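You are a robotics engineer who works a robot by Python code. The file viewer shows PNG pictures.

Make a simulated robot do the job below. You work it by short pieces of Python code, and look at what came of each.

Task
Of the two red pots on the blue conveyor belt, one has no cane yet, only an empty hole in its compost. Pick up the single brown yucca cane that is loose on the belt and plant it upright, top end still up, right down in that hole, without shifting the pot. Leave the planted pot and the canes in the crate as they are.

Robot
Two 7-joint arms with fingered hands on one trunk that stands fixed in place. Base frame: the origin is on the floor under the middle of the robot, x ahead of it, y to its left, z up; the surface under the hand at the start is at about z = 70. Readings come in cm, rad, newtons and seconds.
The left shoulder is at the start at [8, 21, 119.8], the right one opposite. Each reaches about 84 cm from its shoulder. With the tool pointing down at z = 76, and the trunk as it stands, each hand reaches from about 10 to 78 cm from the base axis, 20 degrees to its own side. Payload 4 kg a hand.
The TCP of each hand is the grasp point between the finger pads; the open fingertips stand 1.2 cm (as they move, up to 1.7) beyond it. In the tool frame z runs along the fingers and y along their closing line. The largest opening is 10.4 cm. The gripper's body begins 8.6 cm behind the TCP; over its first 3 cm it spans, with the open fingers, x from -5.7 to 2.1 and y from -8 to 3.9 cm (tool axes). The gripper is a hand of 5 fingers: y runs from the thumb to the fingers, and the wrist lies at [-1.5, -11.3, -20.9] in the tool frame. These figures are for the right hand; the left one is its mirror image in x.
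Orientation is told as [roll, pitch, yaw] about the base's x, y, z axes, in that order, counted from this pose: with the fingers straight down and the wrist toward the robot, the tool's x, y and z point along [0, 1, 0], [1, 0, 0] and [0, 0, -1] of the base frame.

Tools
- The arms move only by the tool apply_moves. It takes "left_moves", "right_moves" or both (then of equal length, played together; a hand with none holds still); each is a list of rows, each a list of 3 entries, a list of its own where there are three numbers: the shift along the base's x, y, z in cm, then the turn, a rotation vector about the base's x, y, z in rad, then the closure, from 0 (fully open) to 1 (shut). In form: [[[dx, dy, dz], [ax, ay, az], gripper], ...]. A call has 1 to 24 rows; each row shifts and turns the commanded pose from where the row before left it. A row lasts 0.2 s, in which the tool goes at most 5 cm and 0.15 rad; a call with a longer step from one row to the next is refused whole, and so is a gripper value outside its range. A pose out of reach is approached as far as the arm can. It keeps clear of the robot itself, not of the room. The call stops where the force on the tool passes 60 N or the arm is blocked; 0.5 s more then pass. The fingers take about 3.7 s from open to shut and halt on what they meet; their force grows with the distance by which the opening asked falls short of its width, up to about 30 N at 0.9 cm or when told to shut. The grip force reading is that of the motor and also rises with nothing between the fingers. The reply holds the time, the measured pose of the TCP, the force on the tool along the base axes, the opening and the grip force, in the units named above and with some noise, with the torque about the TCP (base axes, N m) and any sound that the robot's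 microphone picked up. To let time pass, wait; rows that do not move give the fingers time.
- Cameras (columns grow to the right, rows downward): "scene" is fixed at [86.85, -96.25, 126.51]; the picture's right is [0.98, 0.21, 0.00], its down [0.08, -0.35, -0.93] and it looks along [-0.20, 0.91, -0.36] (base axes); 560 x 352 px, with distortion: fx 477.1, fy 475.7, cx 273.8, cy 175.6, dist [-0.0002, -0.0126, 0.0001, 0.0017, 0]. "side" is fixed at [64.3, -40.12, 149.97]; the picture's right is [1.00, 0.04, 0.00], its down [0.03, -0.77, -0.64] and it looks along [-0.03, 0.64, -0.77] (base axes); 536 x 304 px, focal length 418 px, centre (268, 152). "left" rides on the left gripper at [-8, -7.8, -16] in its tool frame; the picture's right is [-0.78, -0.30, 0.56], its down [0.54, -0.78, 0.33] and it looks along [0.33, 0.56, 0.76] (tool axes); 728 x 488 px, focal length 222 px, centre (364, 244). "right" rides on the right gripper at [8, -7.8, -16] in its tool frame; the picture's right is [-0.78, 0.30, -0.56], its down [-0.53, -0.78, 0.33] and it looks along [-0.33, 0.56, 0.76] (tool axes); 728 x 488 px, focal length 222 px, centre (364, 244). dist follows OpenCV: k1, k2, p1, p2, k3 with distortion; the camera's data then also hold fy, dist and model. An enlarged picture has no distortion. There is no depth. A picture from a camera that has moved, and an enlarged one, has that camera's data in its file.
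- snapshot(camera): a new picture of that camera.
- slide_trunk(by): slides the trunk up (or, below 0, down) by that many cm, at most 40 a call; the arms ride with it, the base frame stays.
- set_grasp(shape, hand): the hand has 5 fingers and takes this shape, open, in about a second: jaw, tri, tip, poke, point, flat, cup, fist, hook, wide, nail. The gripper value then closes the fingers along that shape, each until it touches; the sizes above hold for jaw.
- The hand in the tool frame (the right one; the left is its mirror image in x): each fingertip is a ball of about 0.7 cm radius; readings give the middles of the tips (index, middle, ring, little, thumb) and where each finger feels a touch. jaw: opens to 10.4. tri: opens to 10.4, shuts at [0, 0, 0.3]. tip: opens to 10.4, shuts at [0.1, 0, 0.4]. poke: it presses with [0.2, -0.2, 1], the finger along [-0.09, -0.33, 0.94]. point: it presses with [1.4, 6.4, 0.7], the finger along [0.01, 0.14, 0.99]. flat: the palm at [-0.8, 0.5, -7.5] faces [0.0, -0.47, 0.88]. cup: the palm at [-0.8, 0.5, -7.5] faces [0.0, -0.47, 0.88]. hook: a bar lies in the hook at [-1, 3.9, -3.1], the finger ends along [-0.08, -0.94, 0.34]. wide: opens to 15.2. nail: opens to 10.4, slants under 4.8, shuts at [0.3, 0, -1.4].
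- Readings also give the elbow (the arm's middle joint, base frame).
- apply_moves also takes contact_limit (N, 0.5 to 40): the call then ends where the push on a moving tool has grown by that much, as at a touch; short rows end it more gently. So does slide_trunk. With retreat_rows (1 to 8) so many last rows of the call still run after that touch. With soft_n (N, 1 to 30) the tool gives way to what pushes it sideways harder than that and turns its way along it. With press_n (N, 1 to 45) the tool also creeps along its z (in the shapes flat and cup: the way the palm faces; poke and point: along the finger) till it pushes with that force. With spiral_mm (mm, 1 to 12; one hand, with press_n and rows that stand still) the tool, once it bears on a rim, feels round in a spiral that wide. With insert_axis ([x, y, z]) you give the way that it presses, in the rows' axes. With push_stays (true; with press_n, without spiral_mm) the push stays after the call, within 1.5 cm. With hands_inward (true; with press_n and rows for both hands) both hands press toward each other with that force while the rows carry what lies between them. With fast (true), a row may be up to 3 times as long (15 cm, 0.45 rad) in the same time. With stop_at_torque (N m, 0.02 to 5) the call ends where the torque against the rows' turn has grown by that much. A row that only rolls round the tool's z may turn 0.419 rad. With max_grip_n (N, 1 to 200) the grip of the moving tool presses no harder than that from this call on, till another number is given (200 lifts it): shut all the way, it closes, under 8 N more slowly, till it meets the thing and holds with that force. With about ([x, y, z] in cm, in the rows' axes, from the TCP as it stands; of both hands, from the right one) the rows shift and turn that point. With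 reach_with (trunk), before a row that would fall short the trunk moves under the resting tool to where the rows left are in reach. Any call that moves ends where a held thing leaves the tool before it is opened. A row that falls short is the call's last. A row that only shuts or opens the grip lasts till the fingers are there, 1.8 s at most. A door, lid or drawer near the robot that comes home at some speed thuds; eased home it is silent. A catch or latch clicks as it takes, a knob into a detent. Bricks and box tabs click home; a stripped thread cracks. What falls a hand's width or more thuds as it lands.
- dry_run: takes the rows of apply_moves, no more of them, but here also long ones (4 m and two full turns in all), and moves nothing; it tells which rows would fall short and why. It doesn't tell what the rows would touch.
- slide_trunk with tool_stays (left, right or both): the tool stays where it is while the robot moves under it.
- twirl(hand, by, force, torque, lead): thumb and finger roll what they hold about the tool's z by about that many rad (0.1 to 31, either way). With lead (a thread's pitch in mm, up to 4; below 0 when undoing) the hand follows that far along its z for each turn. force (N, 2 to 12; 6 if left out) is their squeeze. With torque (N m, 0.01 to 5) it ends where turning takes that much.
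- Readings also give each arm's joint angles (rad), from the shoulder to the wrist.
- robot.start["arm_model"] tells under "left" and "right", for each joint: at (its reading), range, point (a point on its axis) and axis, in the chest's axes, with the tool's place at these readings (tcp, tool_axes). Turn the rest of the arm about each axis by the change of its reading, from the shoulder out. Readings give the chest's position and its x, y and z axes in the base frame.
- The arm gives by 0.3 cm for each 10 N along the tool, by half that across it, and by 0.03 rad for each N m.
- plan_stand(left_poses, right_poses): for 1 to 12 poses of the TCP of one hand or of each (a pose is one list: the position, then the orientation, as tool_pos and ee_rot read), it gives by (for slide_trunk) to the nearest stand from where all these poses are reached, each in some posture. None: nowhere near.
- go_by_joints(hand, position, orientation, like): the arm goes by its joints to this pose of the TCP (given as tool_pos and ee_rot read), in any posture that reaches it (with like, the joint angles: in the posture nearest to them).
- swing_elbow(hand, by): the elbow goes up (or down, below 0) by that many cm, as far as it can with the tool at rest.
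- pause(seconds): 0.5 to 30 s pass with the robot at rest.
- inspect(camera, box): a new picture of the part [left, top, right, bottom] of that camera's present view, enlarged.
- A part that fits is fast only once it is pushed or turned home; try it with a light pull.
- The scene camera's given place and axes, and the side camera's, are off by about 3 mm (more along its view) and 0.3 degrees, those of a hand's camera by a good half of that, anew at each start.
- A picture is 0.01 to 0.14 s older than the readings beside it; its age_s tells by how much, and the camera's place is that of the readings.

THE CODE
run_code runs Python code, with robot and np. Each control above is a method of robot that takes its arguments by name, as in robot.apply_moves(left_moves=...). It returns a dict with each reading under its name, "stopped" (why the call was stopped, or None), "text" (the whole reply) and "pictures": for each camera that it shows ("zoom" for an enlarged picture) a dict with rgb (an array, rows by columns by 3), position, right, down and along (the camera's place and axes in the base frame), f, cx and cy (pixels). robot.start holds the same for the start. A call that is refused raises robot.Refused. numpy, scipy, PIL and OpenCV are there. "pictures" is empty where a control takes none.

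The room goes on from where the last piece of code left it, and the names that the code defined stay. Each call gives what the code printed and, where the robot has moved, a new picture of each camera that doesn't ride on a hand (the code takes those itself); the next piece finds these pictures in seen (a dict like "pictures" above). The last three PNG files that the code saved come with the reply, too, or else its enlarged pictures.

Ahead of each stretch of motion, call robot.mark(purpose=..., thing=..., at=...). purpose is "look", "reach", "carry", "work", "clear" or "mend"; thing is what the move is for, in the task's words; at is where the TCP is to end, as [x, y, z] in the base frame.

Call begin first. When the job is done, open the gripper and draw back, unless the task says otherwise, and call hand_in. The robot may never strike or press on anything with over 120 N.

Request:
begin()

```text
The code runs in /workdir/runs/start0.
t: 0.0
left_tool_pos: [43.84, 22.23, 98.62]
left_ee_rot: [-0.002, 0.002, 0.002]
left_wrist_force: [-1.5, -0.1, -0.6]
left_wrist_torque: [-0.03, 0.0, 0.01]
left_grip_width: 10.39
left_grip_force: 0.0
left_shape: jaw
left_fingertips: [[-0.58, 5.81, 0.26], [1.09, 5.89, 0.45], [2.82, 5.98, 0.02], [4.34, 5.68, -1.94], [0.01, -5.93, 0.17]]
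left_joint angles: [0.211, 0.483, -0.112, 2.175, 0.12, -2.005, -0.009]
left_elbow: [20.01, 23.71, 92.55]
right_tool_pos: [56.01, -19.38, 98.56]
right_ee_rot: [0.0, 0.003, 0.001]
right_wrist_force: [0.0, -0.1, -0.2]
right_wrist_torque: [0.04, -0.03, -0.02]
right_grip_width: 10.36
right_grip_force: 0.1
right_shape: jaw
right_fingertips: [[0.58, 5.8, 0.23], [-1.09, 5.88, 0.35], [-2.79, 5.94, -0.05], [-4.38, 5.67, -1.83], [0.07, -5.89, 0.25]]
right_joint angles: [-0.283, 0.745, 0.374, 1.71, -0.202, -1.754, -0.188]
right_elbow: [26.0, -15.29, 96.38]
trunk travel left (down, up): [-57.3, 26.7]
chest position: [0.29, 0.01, 119.78]
chest axes: [[1.0, -0.0002, -0.0025], [0.0002, 1.0, -0.0002], [0.0025, 0.0002, 1.0]]
at 0 s; pictures: scene, side
```

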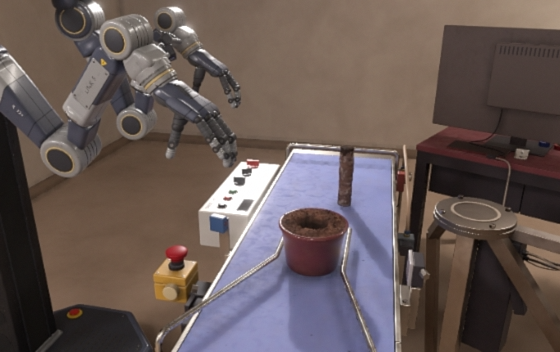

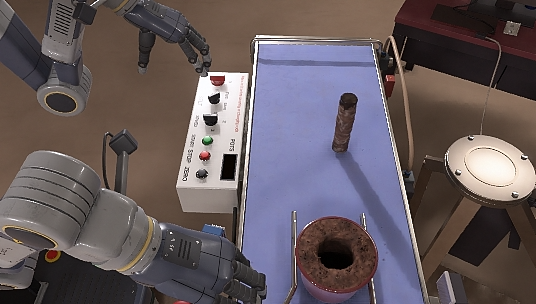

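```python
from PIL import Image
import json
print(robot.start.keys())
for k,v in robot.start['pictures'].items():
    print(k,{a:(b if a!='rgb' else b.shape) for a,b in v.items()})
print(robot.start['arm_model'])
def save(p,n): Image.fromarray(np.asarray(p['rgb']).astype(np.uint8)).save(n)
L0=robot.snapshot(camera='left'); R0=robot.snapshot(camera='right')
save(L0['pictures']['left'],'L0.png'); save(R0['pictures']['right'],'R0.png')
```

```text
dict_keys(['stopped', 'text', 't', 'left_tool_pos', 'left_ee_rot', 'left_wrist_force', 'left_wrist_torque', 'left_grip_width', 'left_grip_force', 'left_shape', 'left_fingertips', 'left_joint angles', 'left_elbow', 'right_tool_pos', 'right_ee_rot', 'right_wrist_force', 'right_wrist_torque', 'right_grip_width', 'right_grip_force', 'right_shape', 'right_fingertips', 'right_joint angles', 'right_elbow', 'trunk travel left (down, up)', 'chest position', 'chest axes', 'pictures', 'arm_model'])
scene {'position': array([ 86.85, -96.25, 126.51]), 'right': array([0.9766, 0.2149, 0.    ]), 'down': array([ 0.077 , -0.35  , -0.9336]), 'along': array([-0.2006,  0.9118, -0.3584]), 'f': 477.1, 'cx': 273.8, 'cy': 175.6, 'fy': 475.7, 'dist': array([-0.0002, -0.0126,  0.0001,  0.0017,  0.    ]), 'model': 'radial', 'age_s': 0.107, 'rgb': (352, 560, 3)}
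right {'position': array([ 48.46, -11.63, 114.64]), 'right': array([ 0.2964, -0.7756,  0.5574]), 'down': array([-0.7772, -0.535 , -0.3312]), 'along': array([ 0.555 , -0.335 , -0.7614]), 'f': 222.4, 'cx': 364.0, 'cy': 244.0, 'age_s': 0.025, 'rgb': (488, 728, 3)}
left {'position': array([ 35.97,  14.23, 114.67]), 'right': array([-0.2958, -0.7756, -0.5577]), 'down': array([-0.7769,  0.535 , -0.3318]), 'along': array([ 0.5557,  0.3352, -0.7608]), 'f': 222.4, 'cx': 364.0, 'cy': 244.0, 'age_s': 0.047, 'rgb': (488, 728, 3)}
side {'position': array([ 64.3 , -40.12, 149.97]), 'right': array([0.9992, 0.0391, 0.    ]), 'down': array([ 0.0299, -0.7656, -0.6427]), 'along': array([-0.0251,  0.6422, -0.7661]), 'f': 417.6, 'cx': 268.0, 'cy': 152.0, 'age_s': 0.069, 'rgb': (304, 536, 3)}
{'left': {'at': [0.21031, 0.48328, -0.11083, 2.17468, 0.12008, -2.00573, -0.00803], 'range': [[-1.8675, 1.8675], [-1.15192, 2.16421], [-2.56563, 2.56563], [0.03491, 2.56563], [-2.86234, 2.86234], [-2.00713, 2.00713], [-3.00197, 3.00197]], 'point': [[7.68, 20.97, 7.03], [7.7, 20.97, 0.03], [11.81, 21.85, -7.92], [19.63, 23.74, -27.42], [22.36, 23.56, -18.01], [31.89, 23.7, 0.03], [36.13, 23.7, -5.54]], 'axis': [[-0.0025, -0.0002, 1.0], [0.2088, -0.978, 0.0003], [-0.4567, -0.0973, 0.8843], [0.1119, -0.9924, -0.0514], [-0.4672, -0.0069, -0.8841], [0.0061, -1.0, 0.0046], [-0.605, 0.0, 0.7962]], 'slides': [False, False, False, False, False, False, False], 'tcp': [43.32, 22.2, -20.85], 'tool_axes': [[0.0003, 1.0, 0.0003], [1.0, -0.0003, 0.004], [0.004, 0.0003, -1.0]]}, 'right': {'at': [-0.28205, 0.74491, 0.37385, 1.7106, -0.20333, -1.75336, -0.18919], 'range': [[-1.8675, 1.8675], [-1.15192, 2.16421], [-2.56563, 2.56563], [0.03491, 2.56563], [-2.86234, 2.86234], [-2.00713, 2.00713], [-3.00197, 3.00197]], 'point':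 [[7.68, -21.03, 7.02], [7.7, -21.03, 0.02], [13.57, -19.33, -6.58], [25.77, -15.04, -23.25], [30.59, -17.15, -14.97], [44.04, -20.93, -0.1], [48.27, -20.93, -5.68]], 'axis': [[0.0025, 0.0002, -1.0], [0.2783, -0.9605, 0.0005], [0.6529, 0.1888, -0.7335], [0.0017, -0.9688, -0.2478], [0.6591, -0.1853, 0.7289], [-0.1501, -0.9821, -0.1139], [0.6051, -0.0002, -0.7962]], 'slides': [False, False, False, False, False, False, False], 'tcp': [55.47, -19.43, -20.98], 'tool_axes': [[0.0004, 1.0, 0.0001], [1.0, -0.0004, 0.0041], [0.0041, 0.0001, -1.0]]}}
at 0 s; pictures: L0.png, R0.png
```

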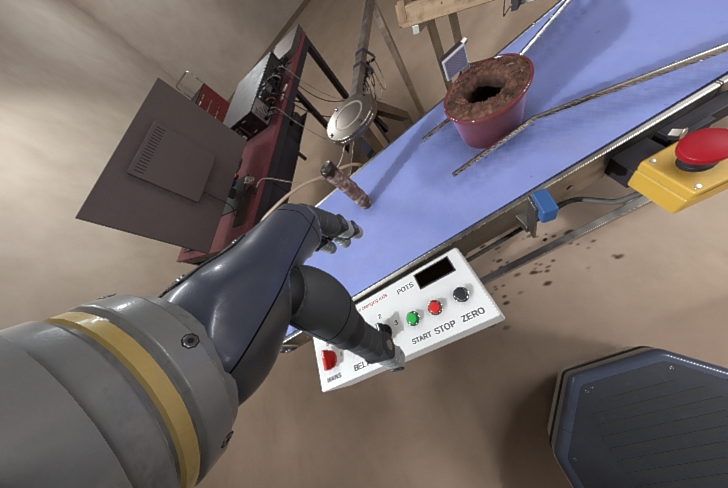

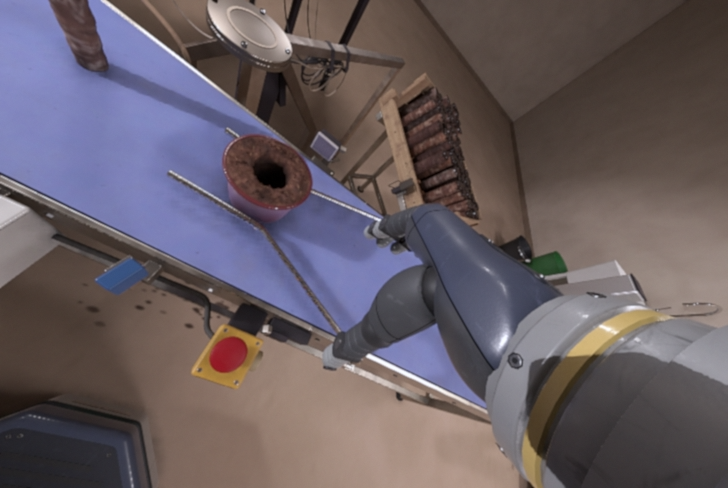

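```python
Z={}
def zoom(cam,box,name):
    r=robot.inspect(camera=cam,box=box); p=r['pictures']['zoom']; Z[name]=p; save(p,name+'.png')
    print(name,{a:(b if a!='rgb' else b.shape) for a,b in p.items()})
    return p
zoom('scene',[305,135,385,215],'sc_cane')
zoom('side',[305,83,385,163],'si_cane')
zoom('left',[305,145,385,225],'l_cane')
```

```text
sc_cane {'position': array([ 86.85, -96.25, 126.51]), 'right': array([0.9766, 0.2149, 0.    ]), 'down': array([ 0.077 , -0.35  , -0.9336]), 'along': array([-0.2006,  0.9118, -0.3584]), 'f': 2082.1, 'cx': -30.5, 'cy': 177.6, 'age_s': 0.107, 'rgb': (350, 560, 3)}
si_cane {'position': array([ 64.3 , -40.12, 149.97]), 'right': array([0.9992, 0.0391, 0.    ]), 'down': array([ 0.0299, -0.7656, -0.6427]), 'along': array([-0.0251,  0.6422, -0.7661]), 'f': 1586.9, 'cx': -24.6, 'cy': 262.2, 'age_s': 0.069, 'rgb': (304, 536, 3)}
l_cane {'position': array([ 35.97,  14.23, 114.67]), 'right': array([-0.2958, -0.7756, -0.5577]), 'down': array([-0.7769,  0.535 , -0.3318]), 'along': array([ 0.5557,  0.3352, -0.7608]), 'f': 1356.7, 'cx': 479.9, 'cy': 603.9, 'age_s': 0.047, 'rgb': (488, 728, 3)}
at 0 s; pictures: sc_cane.png, si_cane.png, l_cane.png
```

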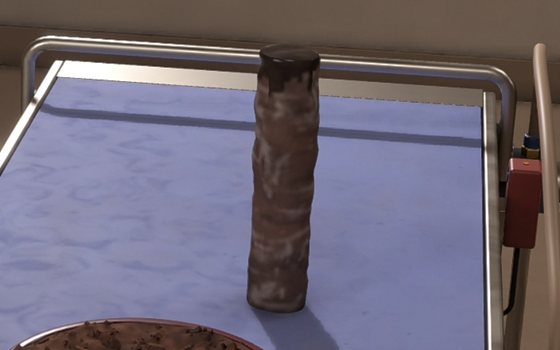

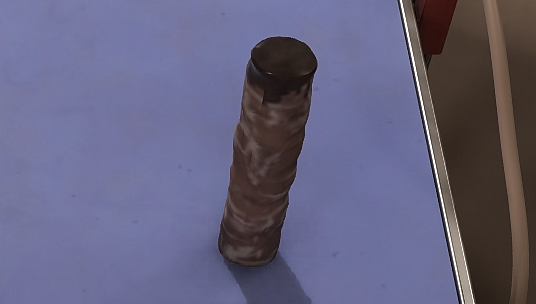

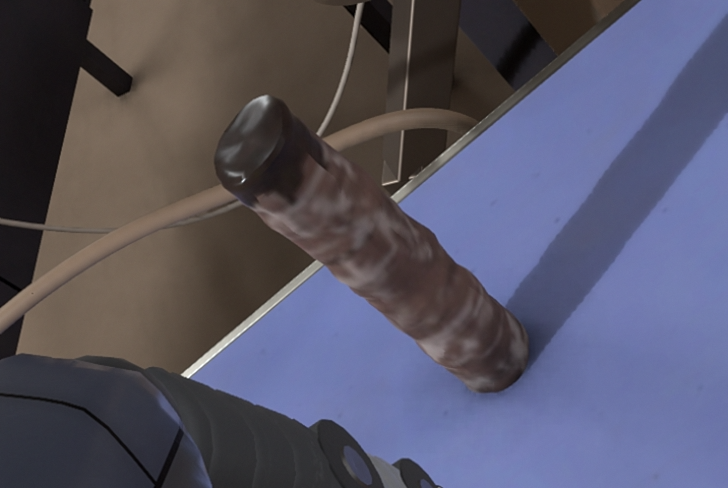

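```python
zoom('scene',[265,190,365,290],'sc_pot')
zoom('side',[285,204,385,304],'si_pot')
zoom('right',[212,120,322,230],'r_pot')
```

```text
sc_pot {'position': array([ 86.85, -96.25, 126.51]), 'right': array([0.9766, 0.2149, 0.    ]), 'down': array([ 0.077 , -0.35  , -0.9336]), 'along': array([-0.2006,  0.9118, -0.3584]), 'f': 1664.6, 'cx': 136.4, 'cy': -50.5, 'age_s': 0.107, 'rgb': (350, 560, 3)}
si_pot {'position': array([ 64.3 , -40.12, 149.97]), 'right': array([0.9992, 0.0391, 0.    ]), 'down': array([ 0.0299, -0.7656, -0.6427]), 'along': array([-0.0251,  0.6422, -0.7661]), 'f': 1269.6, 'cx': 64.3, 'cy': -158.1, 'age_s': 0.069, 'rgb': (304, 536, 3)}
r_pot {'position': array([ 48.46, -11.63, 114.64]), 'right': array([ 0.2964, -0.7756,  0.5574]), 'down': array([-0.7772, -0.535 , -0.3312]), 'along': array([ 0.555 , -0.335 , -0.7614]), 'f': 986.7, 'cx': 794.3, 'cy': 550.1, 'age_s': 0.025, 'rgb': (488, 728, 3)}
at 0 s; pictures: sc_pot.png, si_pot.png, r_pot.png
```

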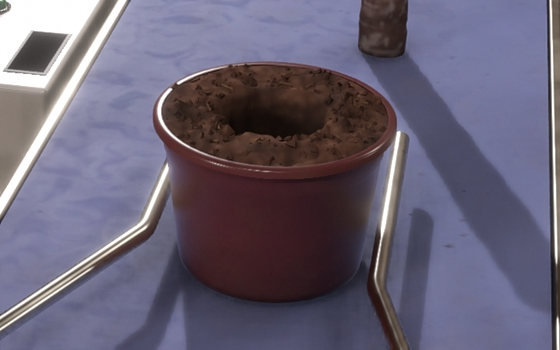

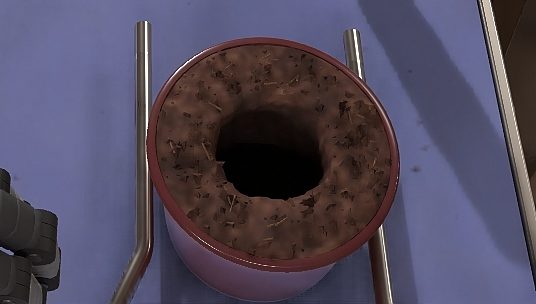

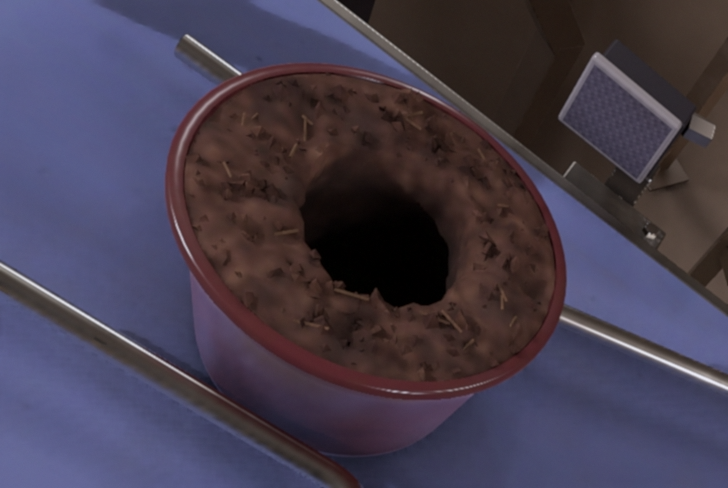

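```python
from scipy.optimize import least_squares
from scipy.spatial.transform import Rotation as Rot
import cv2
def ray(p,u,v):
    d=np.array(p['along'])+np.array(p['right'])*(u-p['cx'])/p['f']+np.array(p['down'])*(v-p['cy'])/p.get('fy',p['f'])
    return np.array(p['position']),d/np.linalg.norm(d)
def proj(p,X):
    d=np.asarray(X,float)-np.array(p['position']); z=d@np.array(p['along'])
    return np.stack([p['cx']+p['f']*(d@np.array(p['right']))/z,p['cy']+p.get('fy',p['f'])*(d@np.array(p['down']))/z],-1)
def tri(obs):
    A=np.zeros((3,3));b=np.zeros(3)
    rs=[ray(*o) for o in obs]
    for o,d in rs:
        M=np.eye(3)-np.outer(d,d);A+=M;b+=M@o
    X=np.linalg.solve(A,b)
    return X,[round(float(np.linalg.norm(np.cross(X-o,d))),2) for o,d in rs]
def onz(p,u,v,z):
    o,d=ray(p,u,v); return o+d*(z-o[2])/d[2]
print('top',tri([(Z['sc_cane'],289.5,52),(Z['si_cane'],283.5,56),(Z['l_cane'],250,138)]))
print('bot',tri([(Z['sc_cane'],276.5,302),(Z['si_cane'],248,247),(Z['l_cane'],496,361)]))
print('rim',tri([(Z['sc_pot'],275,115),(Z['si_pot'],272,152),(Z['r_pot'],367,229)]))
print('hole',tri([(Z['sc_pot'],274,113),(Z['si_pot'],270,149),(Z['r_pot'],376,228)]))
zoom('left',[430,40,550,160],'l_pot')
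zoom('right',[20,0,140,100],'r_cane')
```

```text
top (array([79.53223096, 28.46285267, 87.35199378]), [0.25, 0.15, 0.26])
bot (array([79.66634477, 28.80429207, 70.18171959]), [0.21, 0.02, 0.2])
rim (array([75.2356457 , -4.85831768, 80.01135033]), [0.42, 0.28, 0.39])
hole (array([75.17034289, -5.02952778, 80.34891373]), [0.34, 0.08, 0.31])
l_pot {'position': array([ 35.97,  14.23, 114.67]), 'right': array([-0.2958, -0.7756, -0.5577]), 'down': array([-0.7769,  0.535 , -0.3318]), 'along': array([ 0.5557,  0.3352, -0.7608]), 'f': 904.5, 'cx': -148.4, 'cy': 829.6, 'age_s': 0.047, 'rgb': (488, 728, 3)}
r_cane {'position': array([ 48.46, -11.63, 114.64]), 'right': array([ 0.2964, -0.7756,  0.5574]), 'down': array([-0.7772, -0.535 , -0.3312]), 'along': array([ 0.555 , -0.335 , -0.7614]), 'f': 1085.4, 'cx': 1749.9, 'cy': 1190.7, 'age_s': 0.025, 'rgb': (488, 728, 3)}
at 0 s; pictures: l_pot.png, r_cane.png
```

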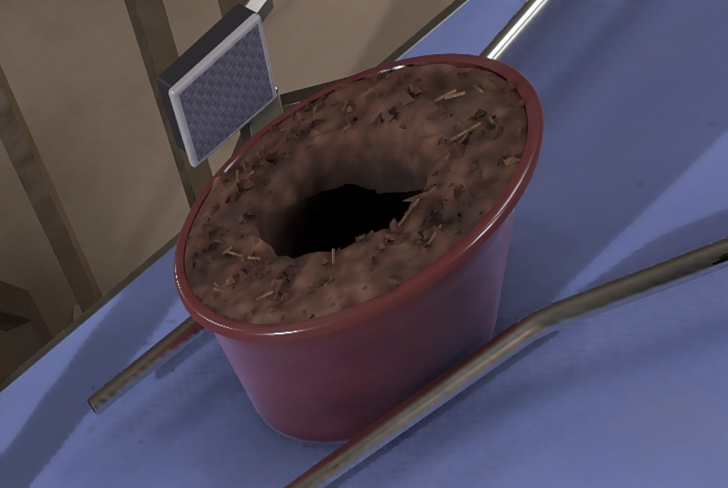

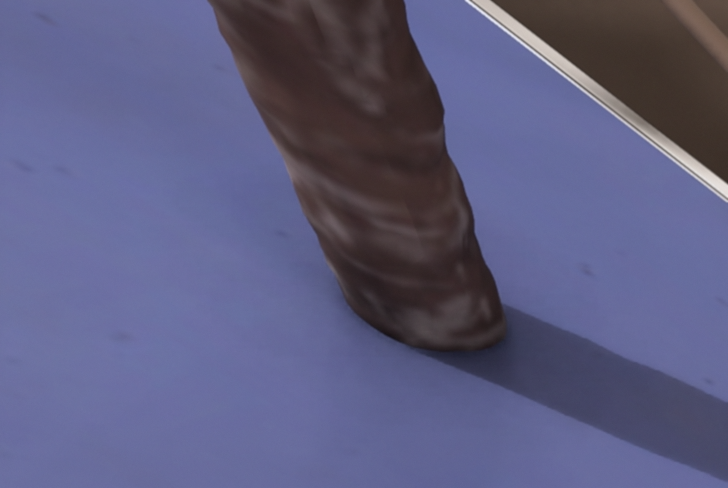

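```python
def circ(c,r,n=90):
    t=np.linspace(0,2*np.pi,n); return np.array(c)+np.stack([r*np.cos(t),r*np.sin(t),0*t],1)
def overlay(p,curves,s=1):
    im=np.ascontiguousarray(np.asarray(p['rgb']).astype(np.uint8)).copy()
    im=(255*(im/255.)**0.6).astype(np.uint8)
    if s!=1: im=cv2.resize(im,None,fx=s,fy=s,interpolation=cv2.INTER_CUBIC)
    for C in curves:
        for u,v in proj(p,C)*s:
            if abs(u)<5000 and abs(v)<5000: cv2.circle(im,(int(round(u)),int(round(v))),1,(0,255,0),-1)
    return im
# rim outline points
pts={'sc_pot':[(153,114),(397,122),(275,62),(200,72),(350,76),(275,178),(190,160),(360,165)],
     'si_pot':[(146,148),(399,165),(265,38),(282,271),(180,68),(350,70),(185,235),(362,242)],
     'r_pot':[(167,178),(566,282),(310,64),(420,399),(210,92),(480,130),(240,325),(520,366)],
     'l_pot':[(175,265),(543,115),(455,54),(258,340),(300,107),(440,274)]}
def res(q):
    C=circ(q[:3],q[3],1500);r=[]
    for k,P in pts.items():
        uv=proj(Z[k],C); sc=np.linalg.norm(q[:3]-Z[k]['position'])/Z[k]['f']
        for pt in P:
            r.append(cv2.pointPolygonTest(uv.astype(np.float32),(float(pt[0]),float(pt[1])),True)*sc)
    return np.array(r)
s=least_squares(res,[75.2,-4.9,80,7.7],diff_step=1e-3);print(s.x,np.round(s.fun,2))
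rim=s.x
ims=[cv2.resize(overlay(Z[k],[circ(rim[:3],rim[3]),circ(rim[:3]+[0,0,.3],3.2,40),circ(rim[:3]+[0,0,-2.],2.6,40)]),(728,int(728*Z[k]['rgb'].shape[0]/Z[k]['rgb'].shape[1]))) for k in pts]
ims=[np.pad(i,((0,488-i.shape[0]),(0,0),(0,0))) for i in ims]
Image.fromarray(np.vstack([np.hstack(ims[:2]),np.hstack(ims[2:])])).save('ov.png')

R0=np.array([[0,1,0],[1,0,0],[0,0,-1.]]).T
def Rtool(rpy): return Rot.from_euler('xyz',rpy).as_matrix()@R0
def Rside(yaw,tilt):
    a,t=np.radians(yaw),np.radians(tilt)
    z=np.array([np.cos(a)*np.cos(t),np.sin(a)*np.cos(t),-np.sin(t)]);y=np.array([-np.sin(a),np.cos(a),0]);return np.stack([np.cross(y,z),y,z],1)
p0=np.array(robot.start['left_tool_pos']);Rs=Rtool(robot.start['left_ee_rot'])
for yaw,tilt,yaw2 in [(-35,25,-50),(-40,25,-40),(-30,20,-50),(-45,30,-55)]:
    Rg=Rside(yaw,tilt);g=np.array([79.6,28.6,85]);pre=g-9*Rg[:,2];Rp=Rside(yaw2,tilt)
    rows=[[list(pre-p0),list(Rot.from_matrix(Rg@Rs.T).as_rotvec()),0],[list(g-pre),[0,0,0],0],[[0,0,14],[0,0,0],0],[[-4.4,-33.5,0],list(Rot.from_matrix(Rp@Rg.T).as_rotvec()),0],[[0,0,-14],[0,0,0],0]]
    print(yaw,tilt,robot.dry_run(left_moves=rows)['text'])
```

```text
[75.27292829 -5.01414906 80.09684621  7.46046798] [ 0.13 -0.2  -0.45 -0.32 -0.49  0.12  0.15  0.06  0.   -0.09 -0.2   0.08
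 -0.06 -0.2  -0.15  0.17  0.62 -0.33  0.18 -0.24  0.45 -0.01  0.16 -0.2
 -0.05  0.15  0.19 -0.51  0.26 -0.29]
-35 25 every row is in reach
left fingertips at the last pose, as now bent (base frame): [[79.9, -1.6, 85.6], [79.5, -1.0, 84.0], [78.9, -0.1, 82.6], [77.2, 1.5, 82.1], [70.7, -8.8, 85.0]]
-40 25 every row is in reach
left fingertips at the last pose, as now bent (base frame): [[79.2, -0.8, 85.6], [78.8, -0.3, 84.0], [78.0, 0.5, 82.6], [76.0, 1.7, 82.1], [71.4, -9.5, 85.0]]
-30 20 every row is in reach
left fingertips at the last pose, as now bent (base frame): [[79.8, -1.5, 85.6], [79.6, -1.1, 84.0], [79.1, -0.3, 82.5], [77.3, 1.3, 81.8], [70.7, -8.8, 85.1]]
-45 30 every row is in reach
left fingertips at the last pose, as now bent (base frame): [[80.1, -2.0, 85.5], [79.8, -1.3, 84.0], [79.2, -0.3, 82.7], [77.6, 1.5, 82.4], [70.3, -8.4, 85.0]]
at 0 s; pictures: scene, side, ov.png
```

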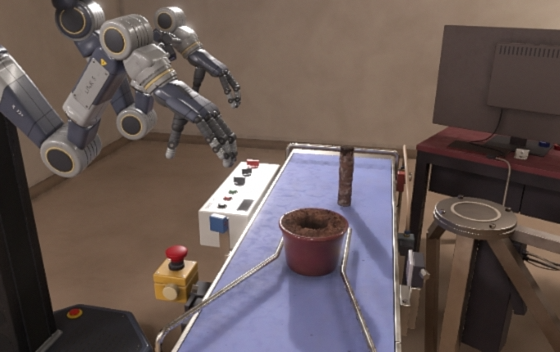

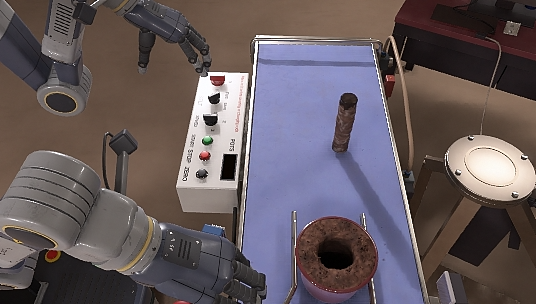

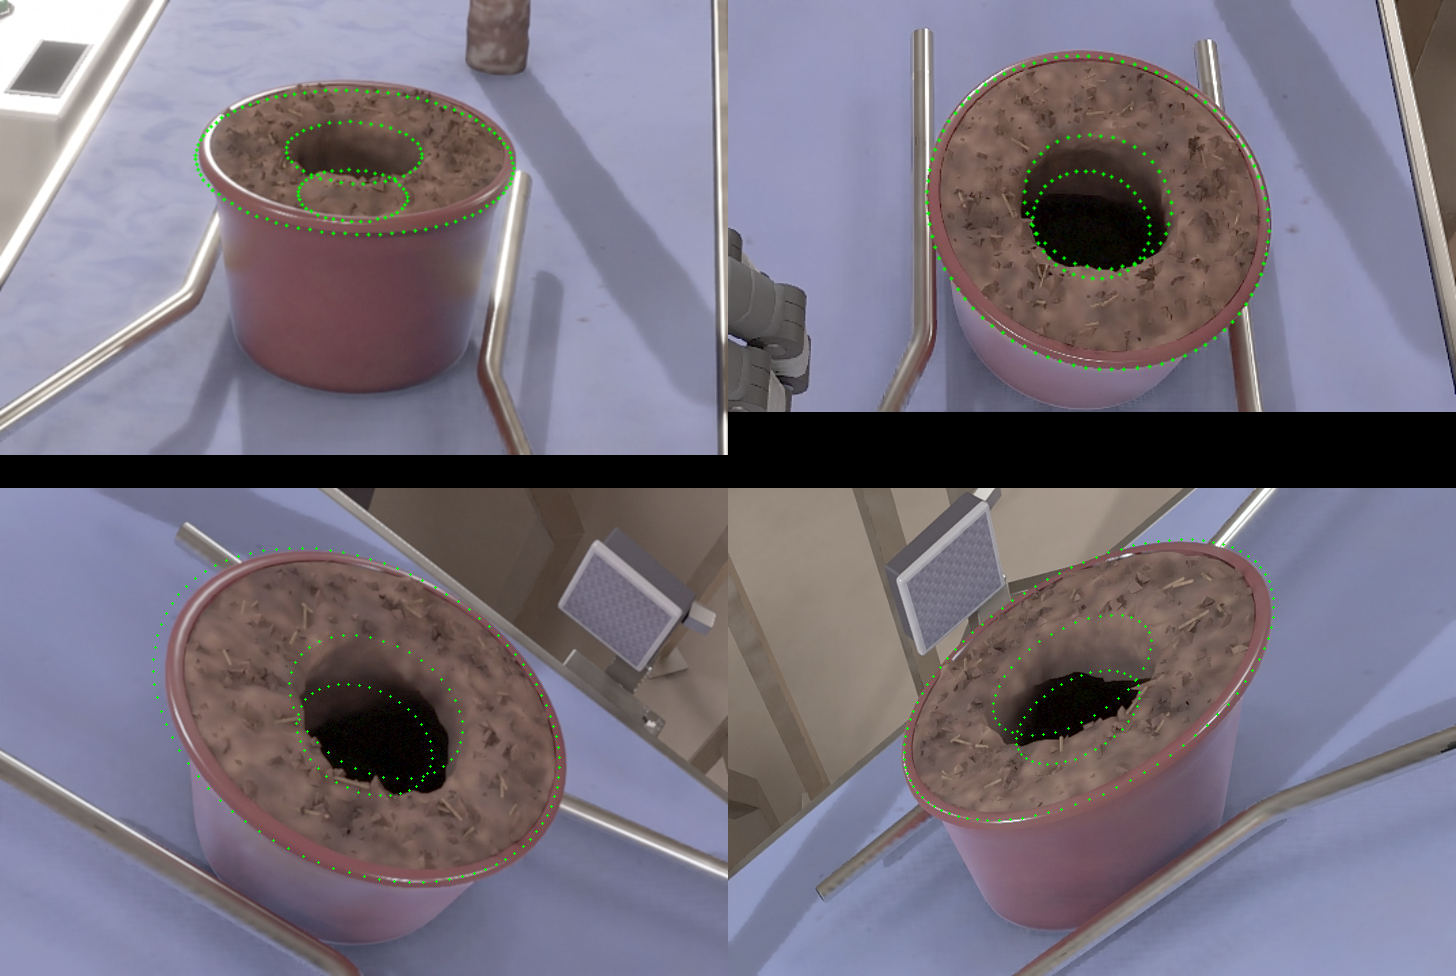

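```python
def path_rows(P,Ra,Rb,n,g,rot_end=1.0,rot_start=0.0):
    # Bezier through control points P with an eased pace
    from math import comb
    P=np.array(P,float);m=len(P)-1
    u=np.linspace(0,1,400);B=sum(comb(m,i)*((1-u)**(m-i)*u**i)[:,None]*P[i] for i in range(m+1))
    L=np.r_[0,np.cumsum(np.linalg.norm(np.diff(B,axis=0),axis=1))];L/=L[-1]
    w=np.minimum(1,np.minimum(np.arange(1,n+1),np.arange(n,0,-1))/3.);s=np.r_[0,np.cumsum(w)];s/=s[-1]
    X=np.stack([np.interp(s,L,B[:,k]) for k in range(3)],1)
    rv=Rot.from_matrix(Rb@Ra.T).as_rotvec();q=np.clip((s-rot_start)/(rot_end-rot_start),0,1)
    gs=np.broadcast_to(g,n)
    return [[(X[i+1]-X[i]).tolist(),(rv*(q[i+1]-q[i])).tolist(),float(gs[i])] for i in range(n)]
Rg=Rside(-35,22);g=np.array([79.6,28.6,85.0]);pre=g-7*Rg[:,2]
rows=path_rows([p0,pre-8*Rg[:,2],pre],Rs,Rg,14,0)
print(max(np.linalg.norm(r[0]) for r in rows),max(np.linalg.norm(r[1]) for r in rows))
d=robot.dry_run(left_moves=rows)['text'];print(d)
assert 'every row' in d
robot.mark(purpose='reach',thing='loose yucca cane',at=g.tolist())
r=robot.apply_moves(left_moves=rows);print(r['text'])
L1=robot.snapshot(camera='left')['pictures']['left'];save(L1,'L1.png')
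```

```text
2.9068449978965987 0.12394573940112591
every row is in reach
left fingertips at the last pose, as now bent (base frame): [[77.9, 36.8, 88.2], [77.5, 37.2, 86.6], [76.7, 37.8, 85.2], [74.6, 38.9, 84.5], [70.9, 27.4, 87.7]]
t: 3.9
left_tool_pos: [74.13, 32.31, 87.71]
left_ee_rot: [-1.183, 0.001, 0.965]
left_wrist_force: [0.0, 0.1, -0.2]
left_wrist_torque: [-0.01, 0.02, -0.01]
left_grip_width: 10.39
left_grip_force: 0.1
left_shape: jaw
left_fingertips: [[-0.58, 5.81, 0.26], [1.09, 5.89, 0.45], [2.82, 5.98, 0.02], [4.34, 5.68, -1.94], [0.01, -5.93, 0.17]]
left_joint angles: [0.133, 0.602, 0.323, 0.941, 0.686, -0.4, 0.407]
left_elbow: [23.5, 22.75, 94.33]
right_tool_pos: [56.02, -19.36, 98.55]
right_ee_rot: [0.0, 0.003, 0.001]
right_wrist_force: [0.1, 0.2, -0.4]
right_wrist_torque: [0.0, -0.01, 0.02]
right_grip_width: 10.36
right_grip_force: 0.1
right_shape: jaw
right_fingertips: [[0.58, 5.8, 0.23], [-1.09, 5.88, 0.35], [-2.79, 5.94, -0.05], [-4.38, 5.67, -1.83], [0.07, -5.89, 0.25]]
right_joint angles: [-0.283, 0.745, 0.374, 1.712, -0.204, -1.754, -0.188]
right_elbow: [26.0, -15.29, 96.38]
left joints allow a turn about the tool's z of: [0.0, -1.745]
trunk travel left (down, up): [-57.3, 26.7]
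chest position: [0.37, 0.03, 119.87]
chest axes: [[1.0, 0.0, -0.003], [0.0, 1.0, -0.0004], [0.003, 0.0004, 1.0]]
at 4 s; pictures: scene, side, L1.png
```

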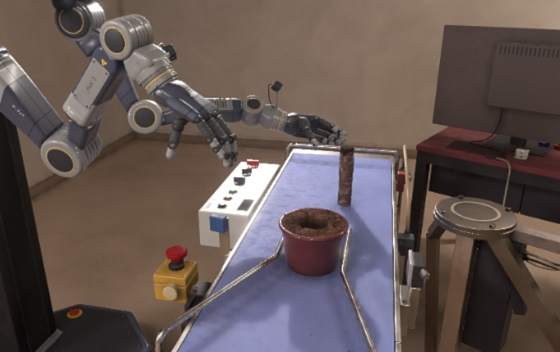

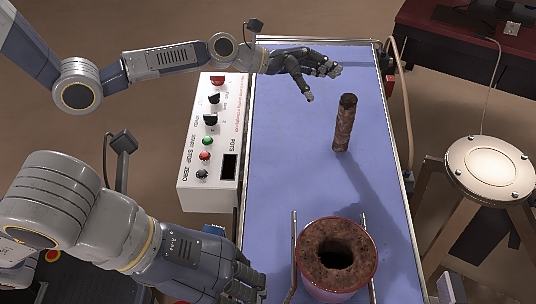

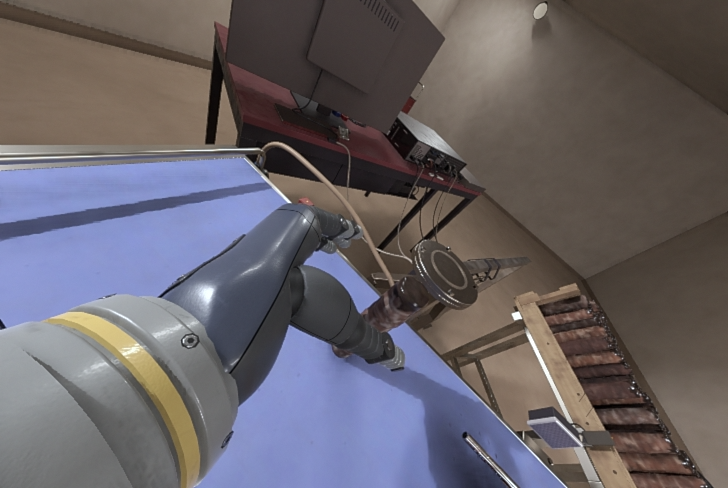

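```python
zoom('left',[320,255,460,375],'l_c2');zoom('side',[280,50,380,160],'si_c2');zoom('scene',[285,105,385,215],'sc_c2')
def tips(r): 
    return np.array(r['left_tool_pos'])+np.array(r['left_fingertips'])@Rtool(r['left_ee_rot']).T
cv=[circ([79.6,28.6,87.3],1.9,30),circ([79.6,28.6,70.1],1.9,30),tips(r)]
for k in ['l_c2','si_c2','sc_c2']:
    Image.fromarray(overlay(Z[k],cv,2 if k!='l_c2' else 1.5)).save('o_'+k+'.png')
```

```text
l_c2 {'position': array([ 59.94,  32.65, 101.12]), 'right': array([ 0.4964, -0.7028,  0.5097]), 'down': array([-0.3553, -0.7001, -0.6194]), 'along': array([ 0.7921,  0.1265, -0.5972]), 'f': 904.5, 'cx': 258.3, 'cy': -44.7, 'age_s': 0.031, 'rgb': (488, 728, 3)}
si_c2 {'position': array([ 64.3 , -40.12, 149.97]), 'right': array([0.9992, 0.0391, 0.    ]), 'down': array([ 0.0299, -0.7656, -0.6427]), 'along': array([-0.0251,  0.6422, -0.7661]), 'f': 1154.1, 'cx': 96.7, 'cy': 281.9, 'age_s': 0.053, 'rgb': (304, 536, 3)}
sc_c2 {'position': array([ 86.85, -96.25, 126.51]), 'right': array([0.9766, 0.2149, 0.    ]), 'down': array([ 0.077 , -0.35  , -0.9336]), 'along': array([-0.2006,  0.9118, -0.3584]), 'f': 1513.5, 'cx': 86.0, 'cy': 224.6, 'age_s': 0.091, 'rgb': (350, 560, 3)}
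at 4 s; pictures: o_l_c2.png, o_si_c2.png, o_sc_c2.png
```

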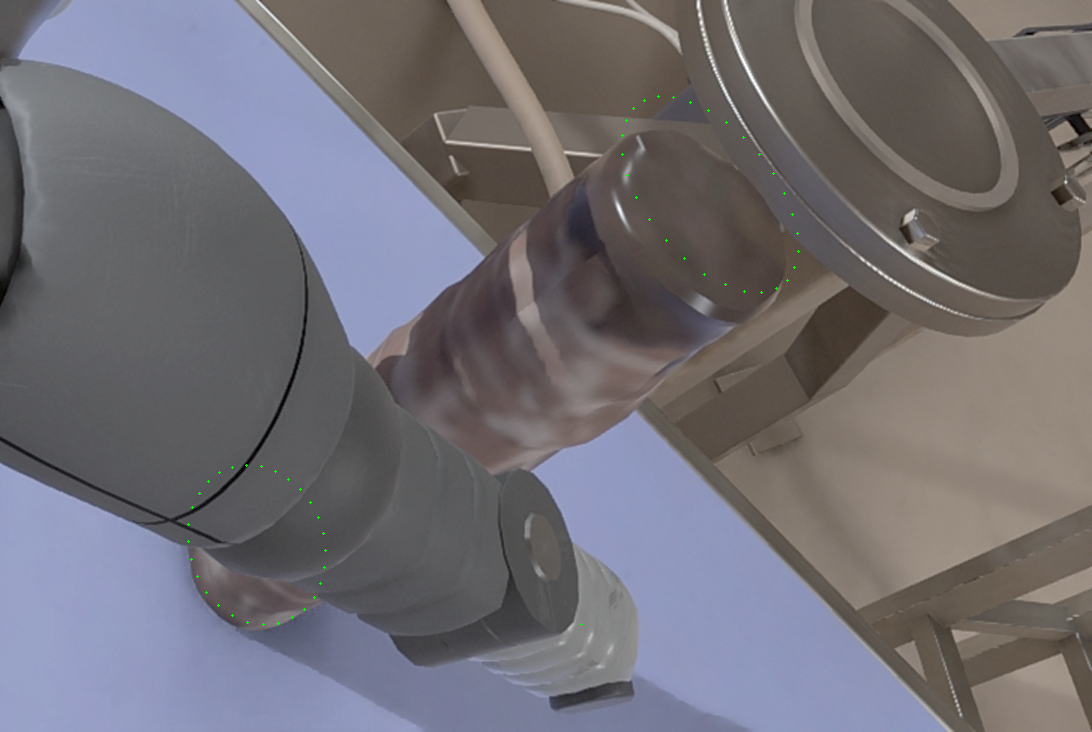

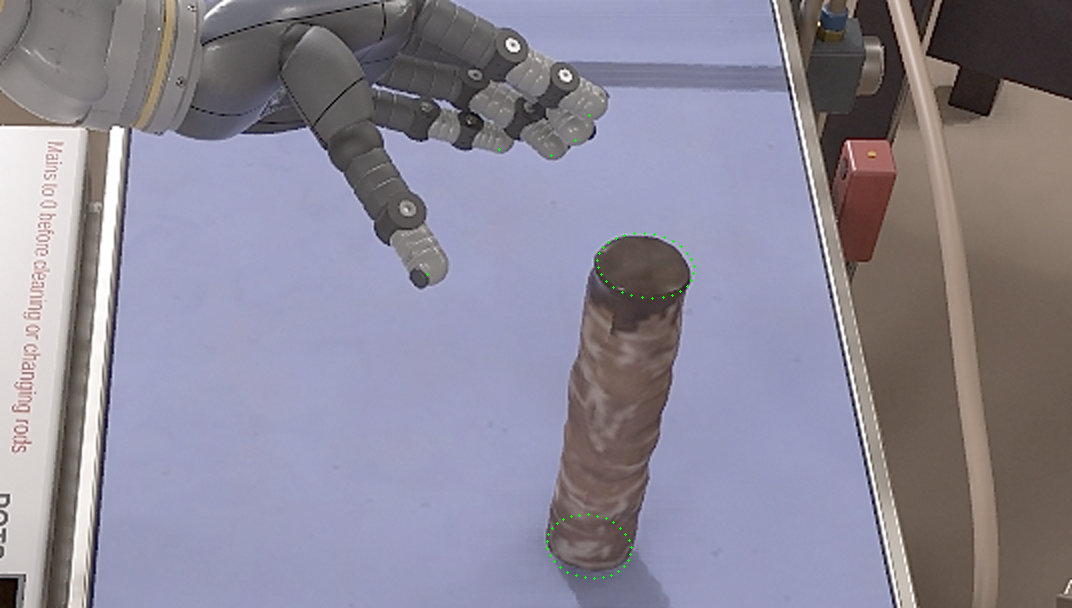

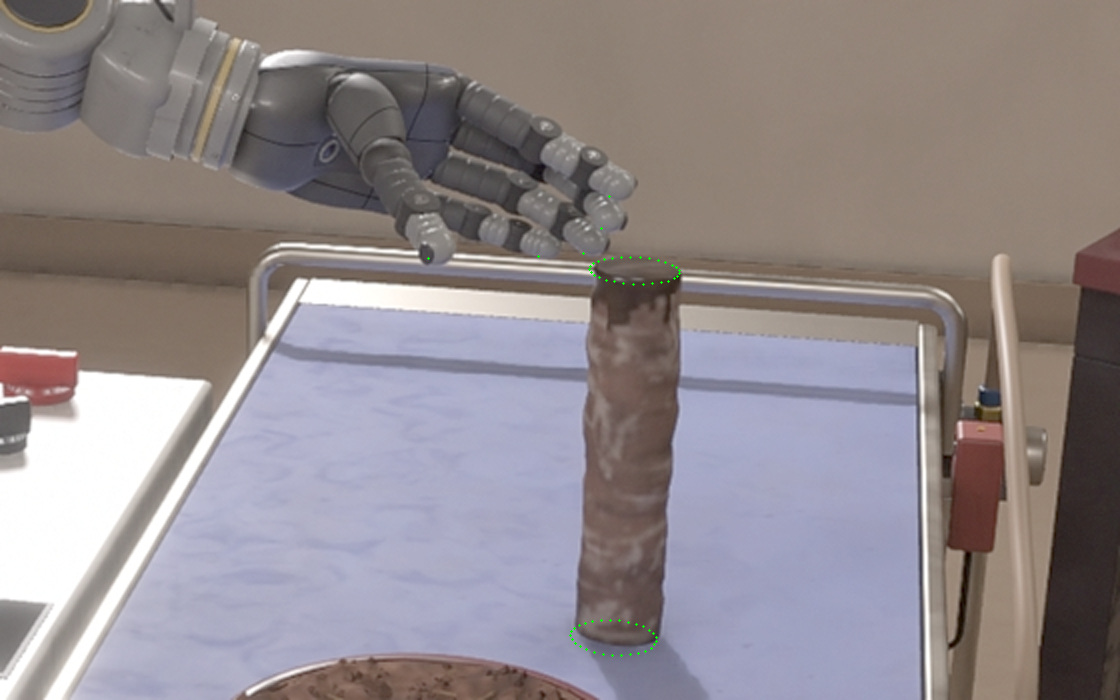

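```python
h=np.array([np.cos(np.radians(-35)),np.sin(np.radians(-35)),0])
g=np.array([79.52,28.42,85.05])+0.2*h
cur=np.array(r['left_tool_pos'])
robot.mark(purpose='reach',thing='loose yucca cane',at=g.tolist())
rows=path_rows([cur,g],Rg,Rg,6,np.linspace(0.05,0.3,6))+[[[0,0,0],[0,0,0],1.0]]*2
r=robot.apply_moves(left_moves=rows,max_grip_n=22);print(r['text'])
zoom('left',[290,200,450,360],'l_c3');zoom('side',[290,60,390,160],'si_c3');zoom('scene',[285,115,385,215],'sc_c3')
```

```text
t: 8.7
left_tool_pos: [79.81, 28.43, 85.17]
left_ee_rot: [-1.183, 0.001, 0.965]
left_wrist_force: [0.5, 1.2, -0.7]
left_mean force: [0.08, 0.03, 0.32]
left_wrist_torque: [0.0, -0.02, -0.02]
left_grip_width: 2.0
left_grip_force: 20.9
left_shape: jaw
left_fingertips: [[-0.52, 0.81, 0.09], [1.01, 1.09, 0.07], [2.69, 1.93, -0.05], [4.3, 1.67, -1.21], [-0.05, -0.08, -0.43]]
left_joint angles: [0.143, 0.792, 0.155, 0.534, 1.073, -0.15, 0.103]
left_elbow: [27.88, 23.47, 97.22]
right_tool_pos: [56.03, -19.35, 98.55]
right_ee_rot: [0.0, 0.003, 0.001]
right_wrist_force: [0.6, 0.2, 0.3]
right_mean force: [-0.15, 0.01, 0.06]
right_wrist_torque: [0.01, -0.04, 0.02]
right_grip_width: 10.36
right_grip_force: 0.0
right_shape: jaw
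right_fingertips: [[0.58, 5.8, 0.23], [-1.09, 5.88, 0.35], [-2.79, 5.94, -0.05], [-4.38, 5.67, -1.83], [0.07, -5.89, 0.25]]
right_joint angles: [-0.283, 0.745, 0.374, 1.712, -0.204, -1.756, -0.188]
right_elbow: [26.0, -15.29, 96.38]
left joints allow a turn about the tool's z of: [0.0, 0.0]
trunk travel left (down, up): [-57.3, 26.7]
chest position: [0.4, 0.03, 119.87]
chest axes: [[1.0, 0.0, -0.0033], [0.0, 1.0, -0.0005], [0.0033, 0.0005, 1.0]]
l_c3 {'position': array([65.48, 28.69, 98.51]), 'right': array([ 0.4955, -0.7043,  0.5084]), 'down': array([-0.356 , -0.6985, -0.6208]), 'along': array([ 0.7923,  0.1266, -0.5968]), 'f': 678.4, 'cx': 345.7, 'cy': 134.2, 'age_s': 0.026, 'rgb': (488, 728, 3)}
si_c3 {'position': array([ 64.3 , -40.12, 149.97]), 'right': array([0.9992, 0.0391, 0.    ]), 'down': array([ 0.0299, -0.7656, -0.6427]), 'along': array([-0.0251,  0.6422, -0.7661]), 'f': 1269.6, 'cx': 49.1, 'cy': 279.7, 'age_s': 0.105, 'rgb': (304, 536, 3)}
sc_c3 {'position': array([ 86.85, -96.25, 126.51]), 'right': array([0.9766, 0.2149, 0.    ]), 'down': array([ 0.077 , -0.35  , -0.9336]), 'along': array([-0.2006,  0.9118, -0.3584]), 'f': 1666.0, 'cx': 66.5, 'cy': 212.0, 'age_s': 0.043, 'rgb': (350, 560, 3)}
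at 9 s; pictures: scene, side, l_c3.png, si_c3.png, sc_c3.png
```

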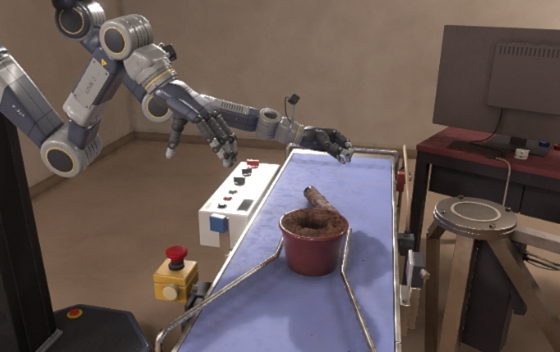

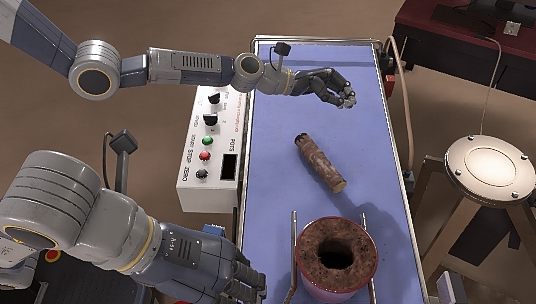

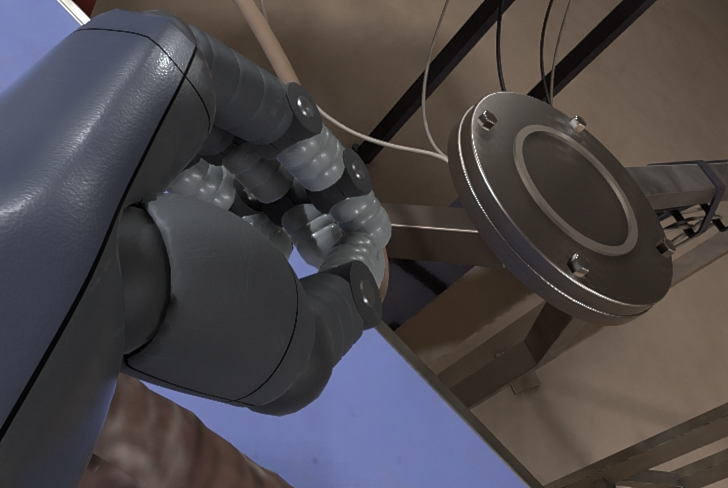

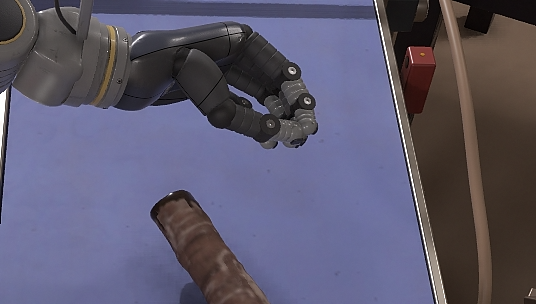

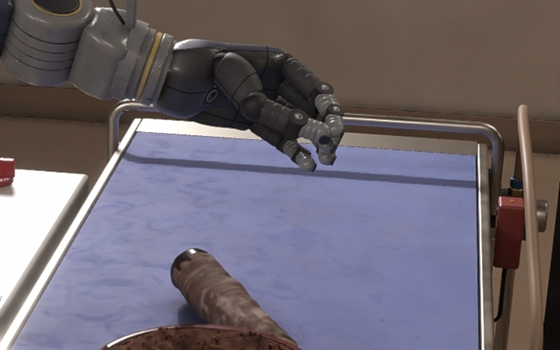

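```python
import time
a=robot.snapshot(camera='side');save(a['pictures']['side'],'a.png')
time.sleep(2)
zoom('side',[260,110,400,250],'si_c4');zoom('scene',[270,160,370,260],'sc_c4')
R1=robot.snapshot(camera='right')['pictures']['right'];save(R1,'R1.png')
```

```text
si_c4 {'position': array([ 64.3 , -40.12, 149.97]), 'right': array([0.9992, 0.0391, 0.    ]), 'down': array([ 0.0299, -0.7656, -0.6427]), 'along': array([-0.0251,  0.6422, -0.7661]), 'f': 906.8, 'cx': 133.4, 'cy': 91.2, 'age_s': 0.081, 'rgb': (304, 536, 3)}
sc_c4 {'position': array([ 86.85, -96.25, 126.51]), 'right': array([0.9766, 0.2149, 0.    ]), 'down': array([ 0.077 , -0.35  , -0.9336]), 'along': array([-0.2006,  0.9118, -0.3584]), 'f': 1664.6, 'cx': 118.9, 'cy': 54.6, 'age_s': 0.052, 'rgb': (350, 560, 3)}
at 12 s; pictures: si_c4.png, sc_c4.png, R1.png
```

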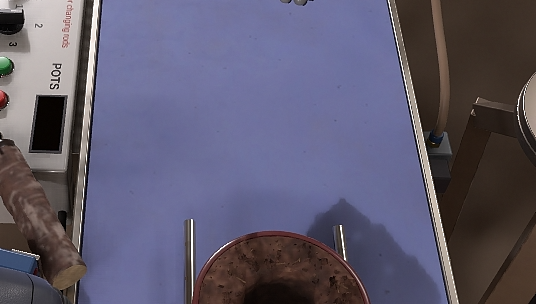

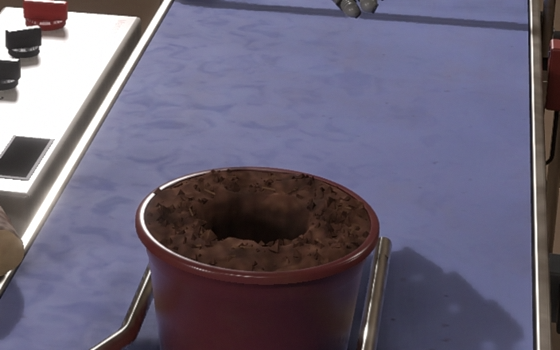

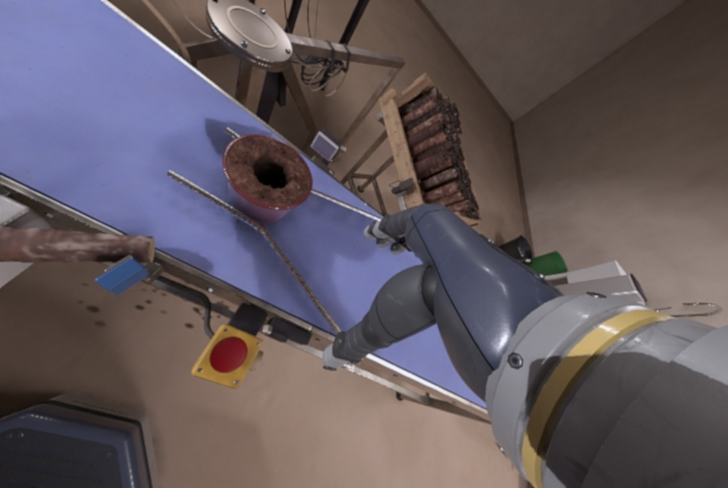

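```python
a=robot.snapshot(camera='side');save(a['pictures']['side'],'a.png');print(a['text'][:300])
b=robot.snapshot(camera='scene');save(b['pictures']['scene'],'b.png')
R2=robot.snapshot(camera='right')['pictures']['right'];save(R2,'R2.png')
```

```text
taken
at 12 s; pictures: a.png, b.png, R2.png
```

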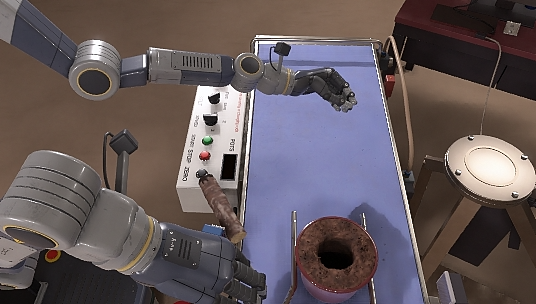

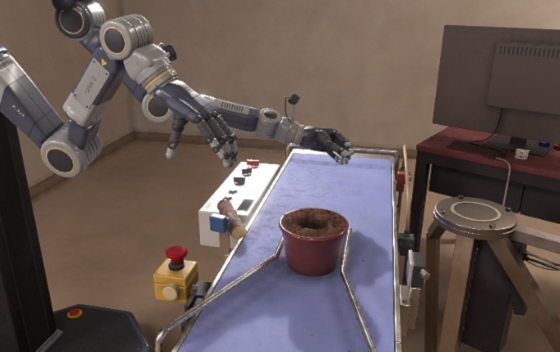

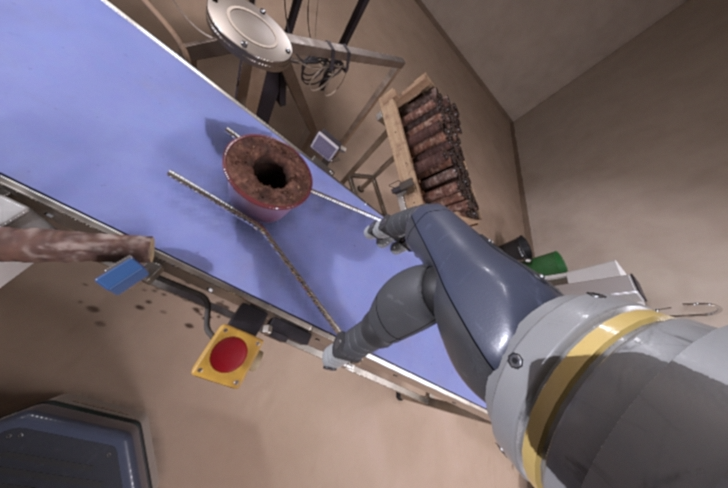

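```python
zoom('side',[170,155,265,255],'si5');zoom('scene',[190,180,270,260],'sc5');zoom('right',[0,180,200,314],'r5')
for k in ['si5','sc5','r5']:
    Image.fromarray(overlay(Z[k],[],2)).save('o_'+k+'.png')
```

```text
si5 {'position': array([ 64.3 , -40.12, 149.97]), 'right': array([0.9992, 0.0391, 0.    ]), 'down': array([ 0.0299, -0.7656, -0.6427]), 'along': array([-0.0251,  0.6422, -0.7661]), 'f': 1269.6, 'cx': 421.5, 'cy': -9.1, 'age_s': 0.081, 'rgb': (304, 536, 3)}
sc5 {'position': array([ 86.85, -96.25, 126.51]), 'right': array([0.9766, 0.2149, 0.    ]), 'down': array([ 0.077 , -0.35  , -0.9336]), 'along': array([-0.2006,  0.9118, -0.3584]), 'f': 2080.0, 'cx': 471.0, 'cy': -19.4, 'age_s': 0.052, 'rgb': (350, 560, 3)}
r5 {'position': array([ 48.5 , -11.61, 114.63]), 'right': array([ 0.2969, -0.7754,  0.5573]), 'down': array([-0.7775, -0.5351, -0.3302]), 'along': array([ 0.5543, -0.3353, -0.7618]), 'f': 809.6, 'cx': 1325.0, 'cy': 233.1, 'age_s': 0.037, 'rgb': (488, 728, 3)}
at 12 s; pictures: o_si5.png, o_sc5.png, o_r5.png
```

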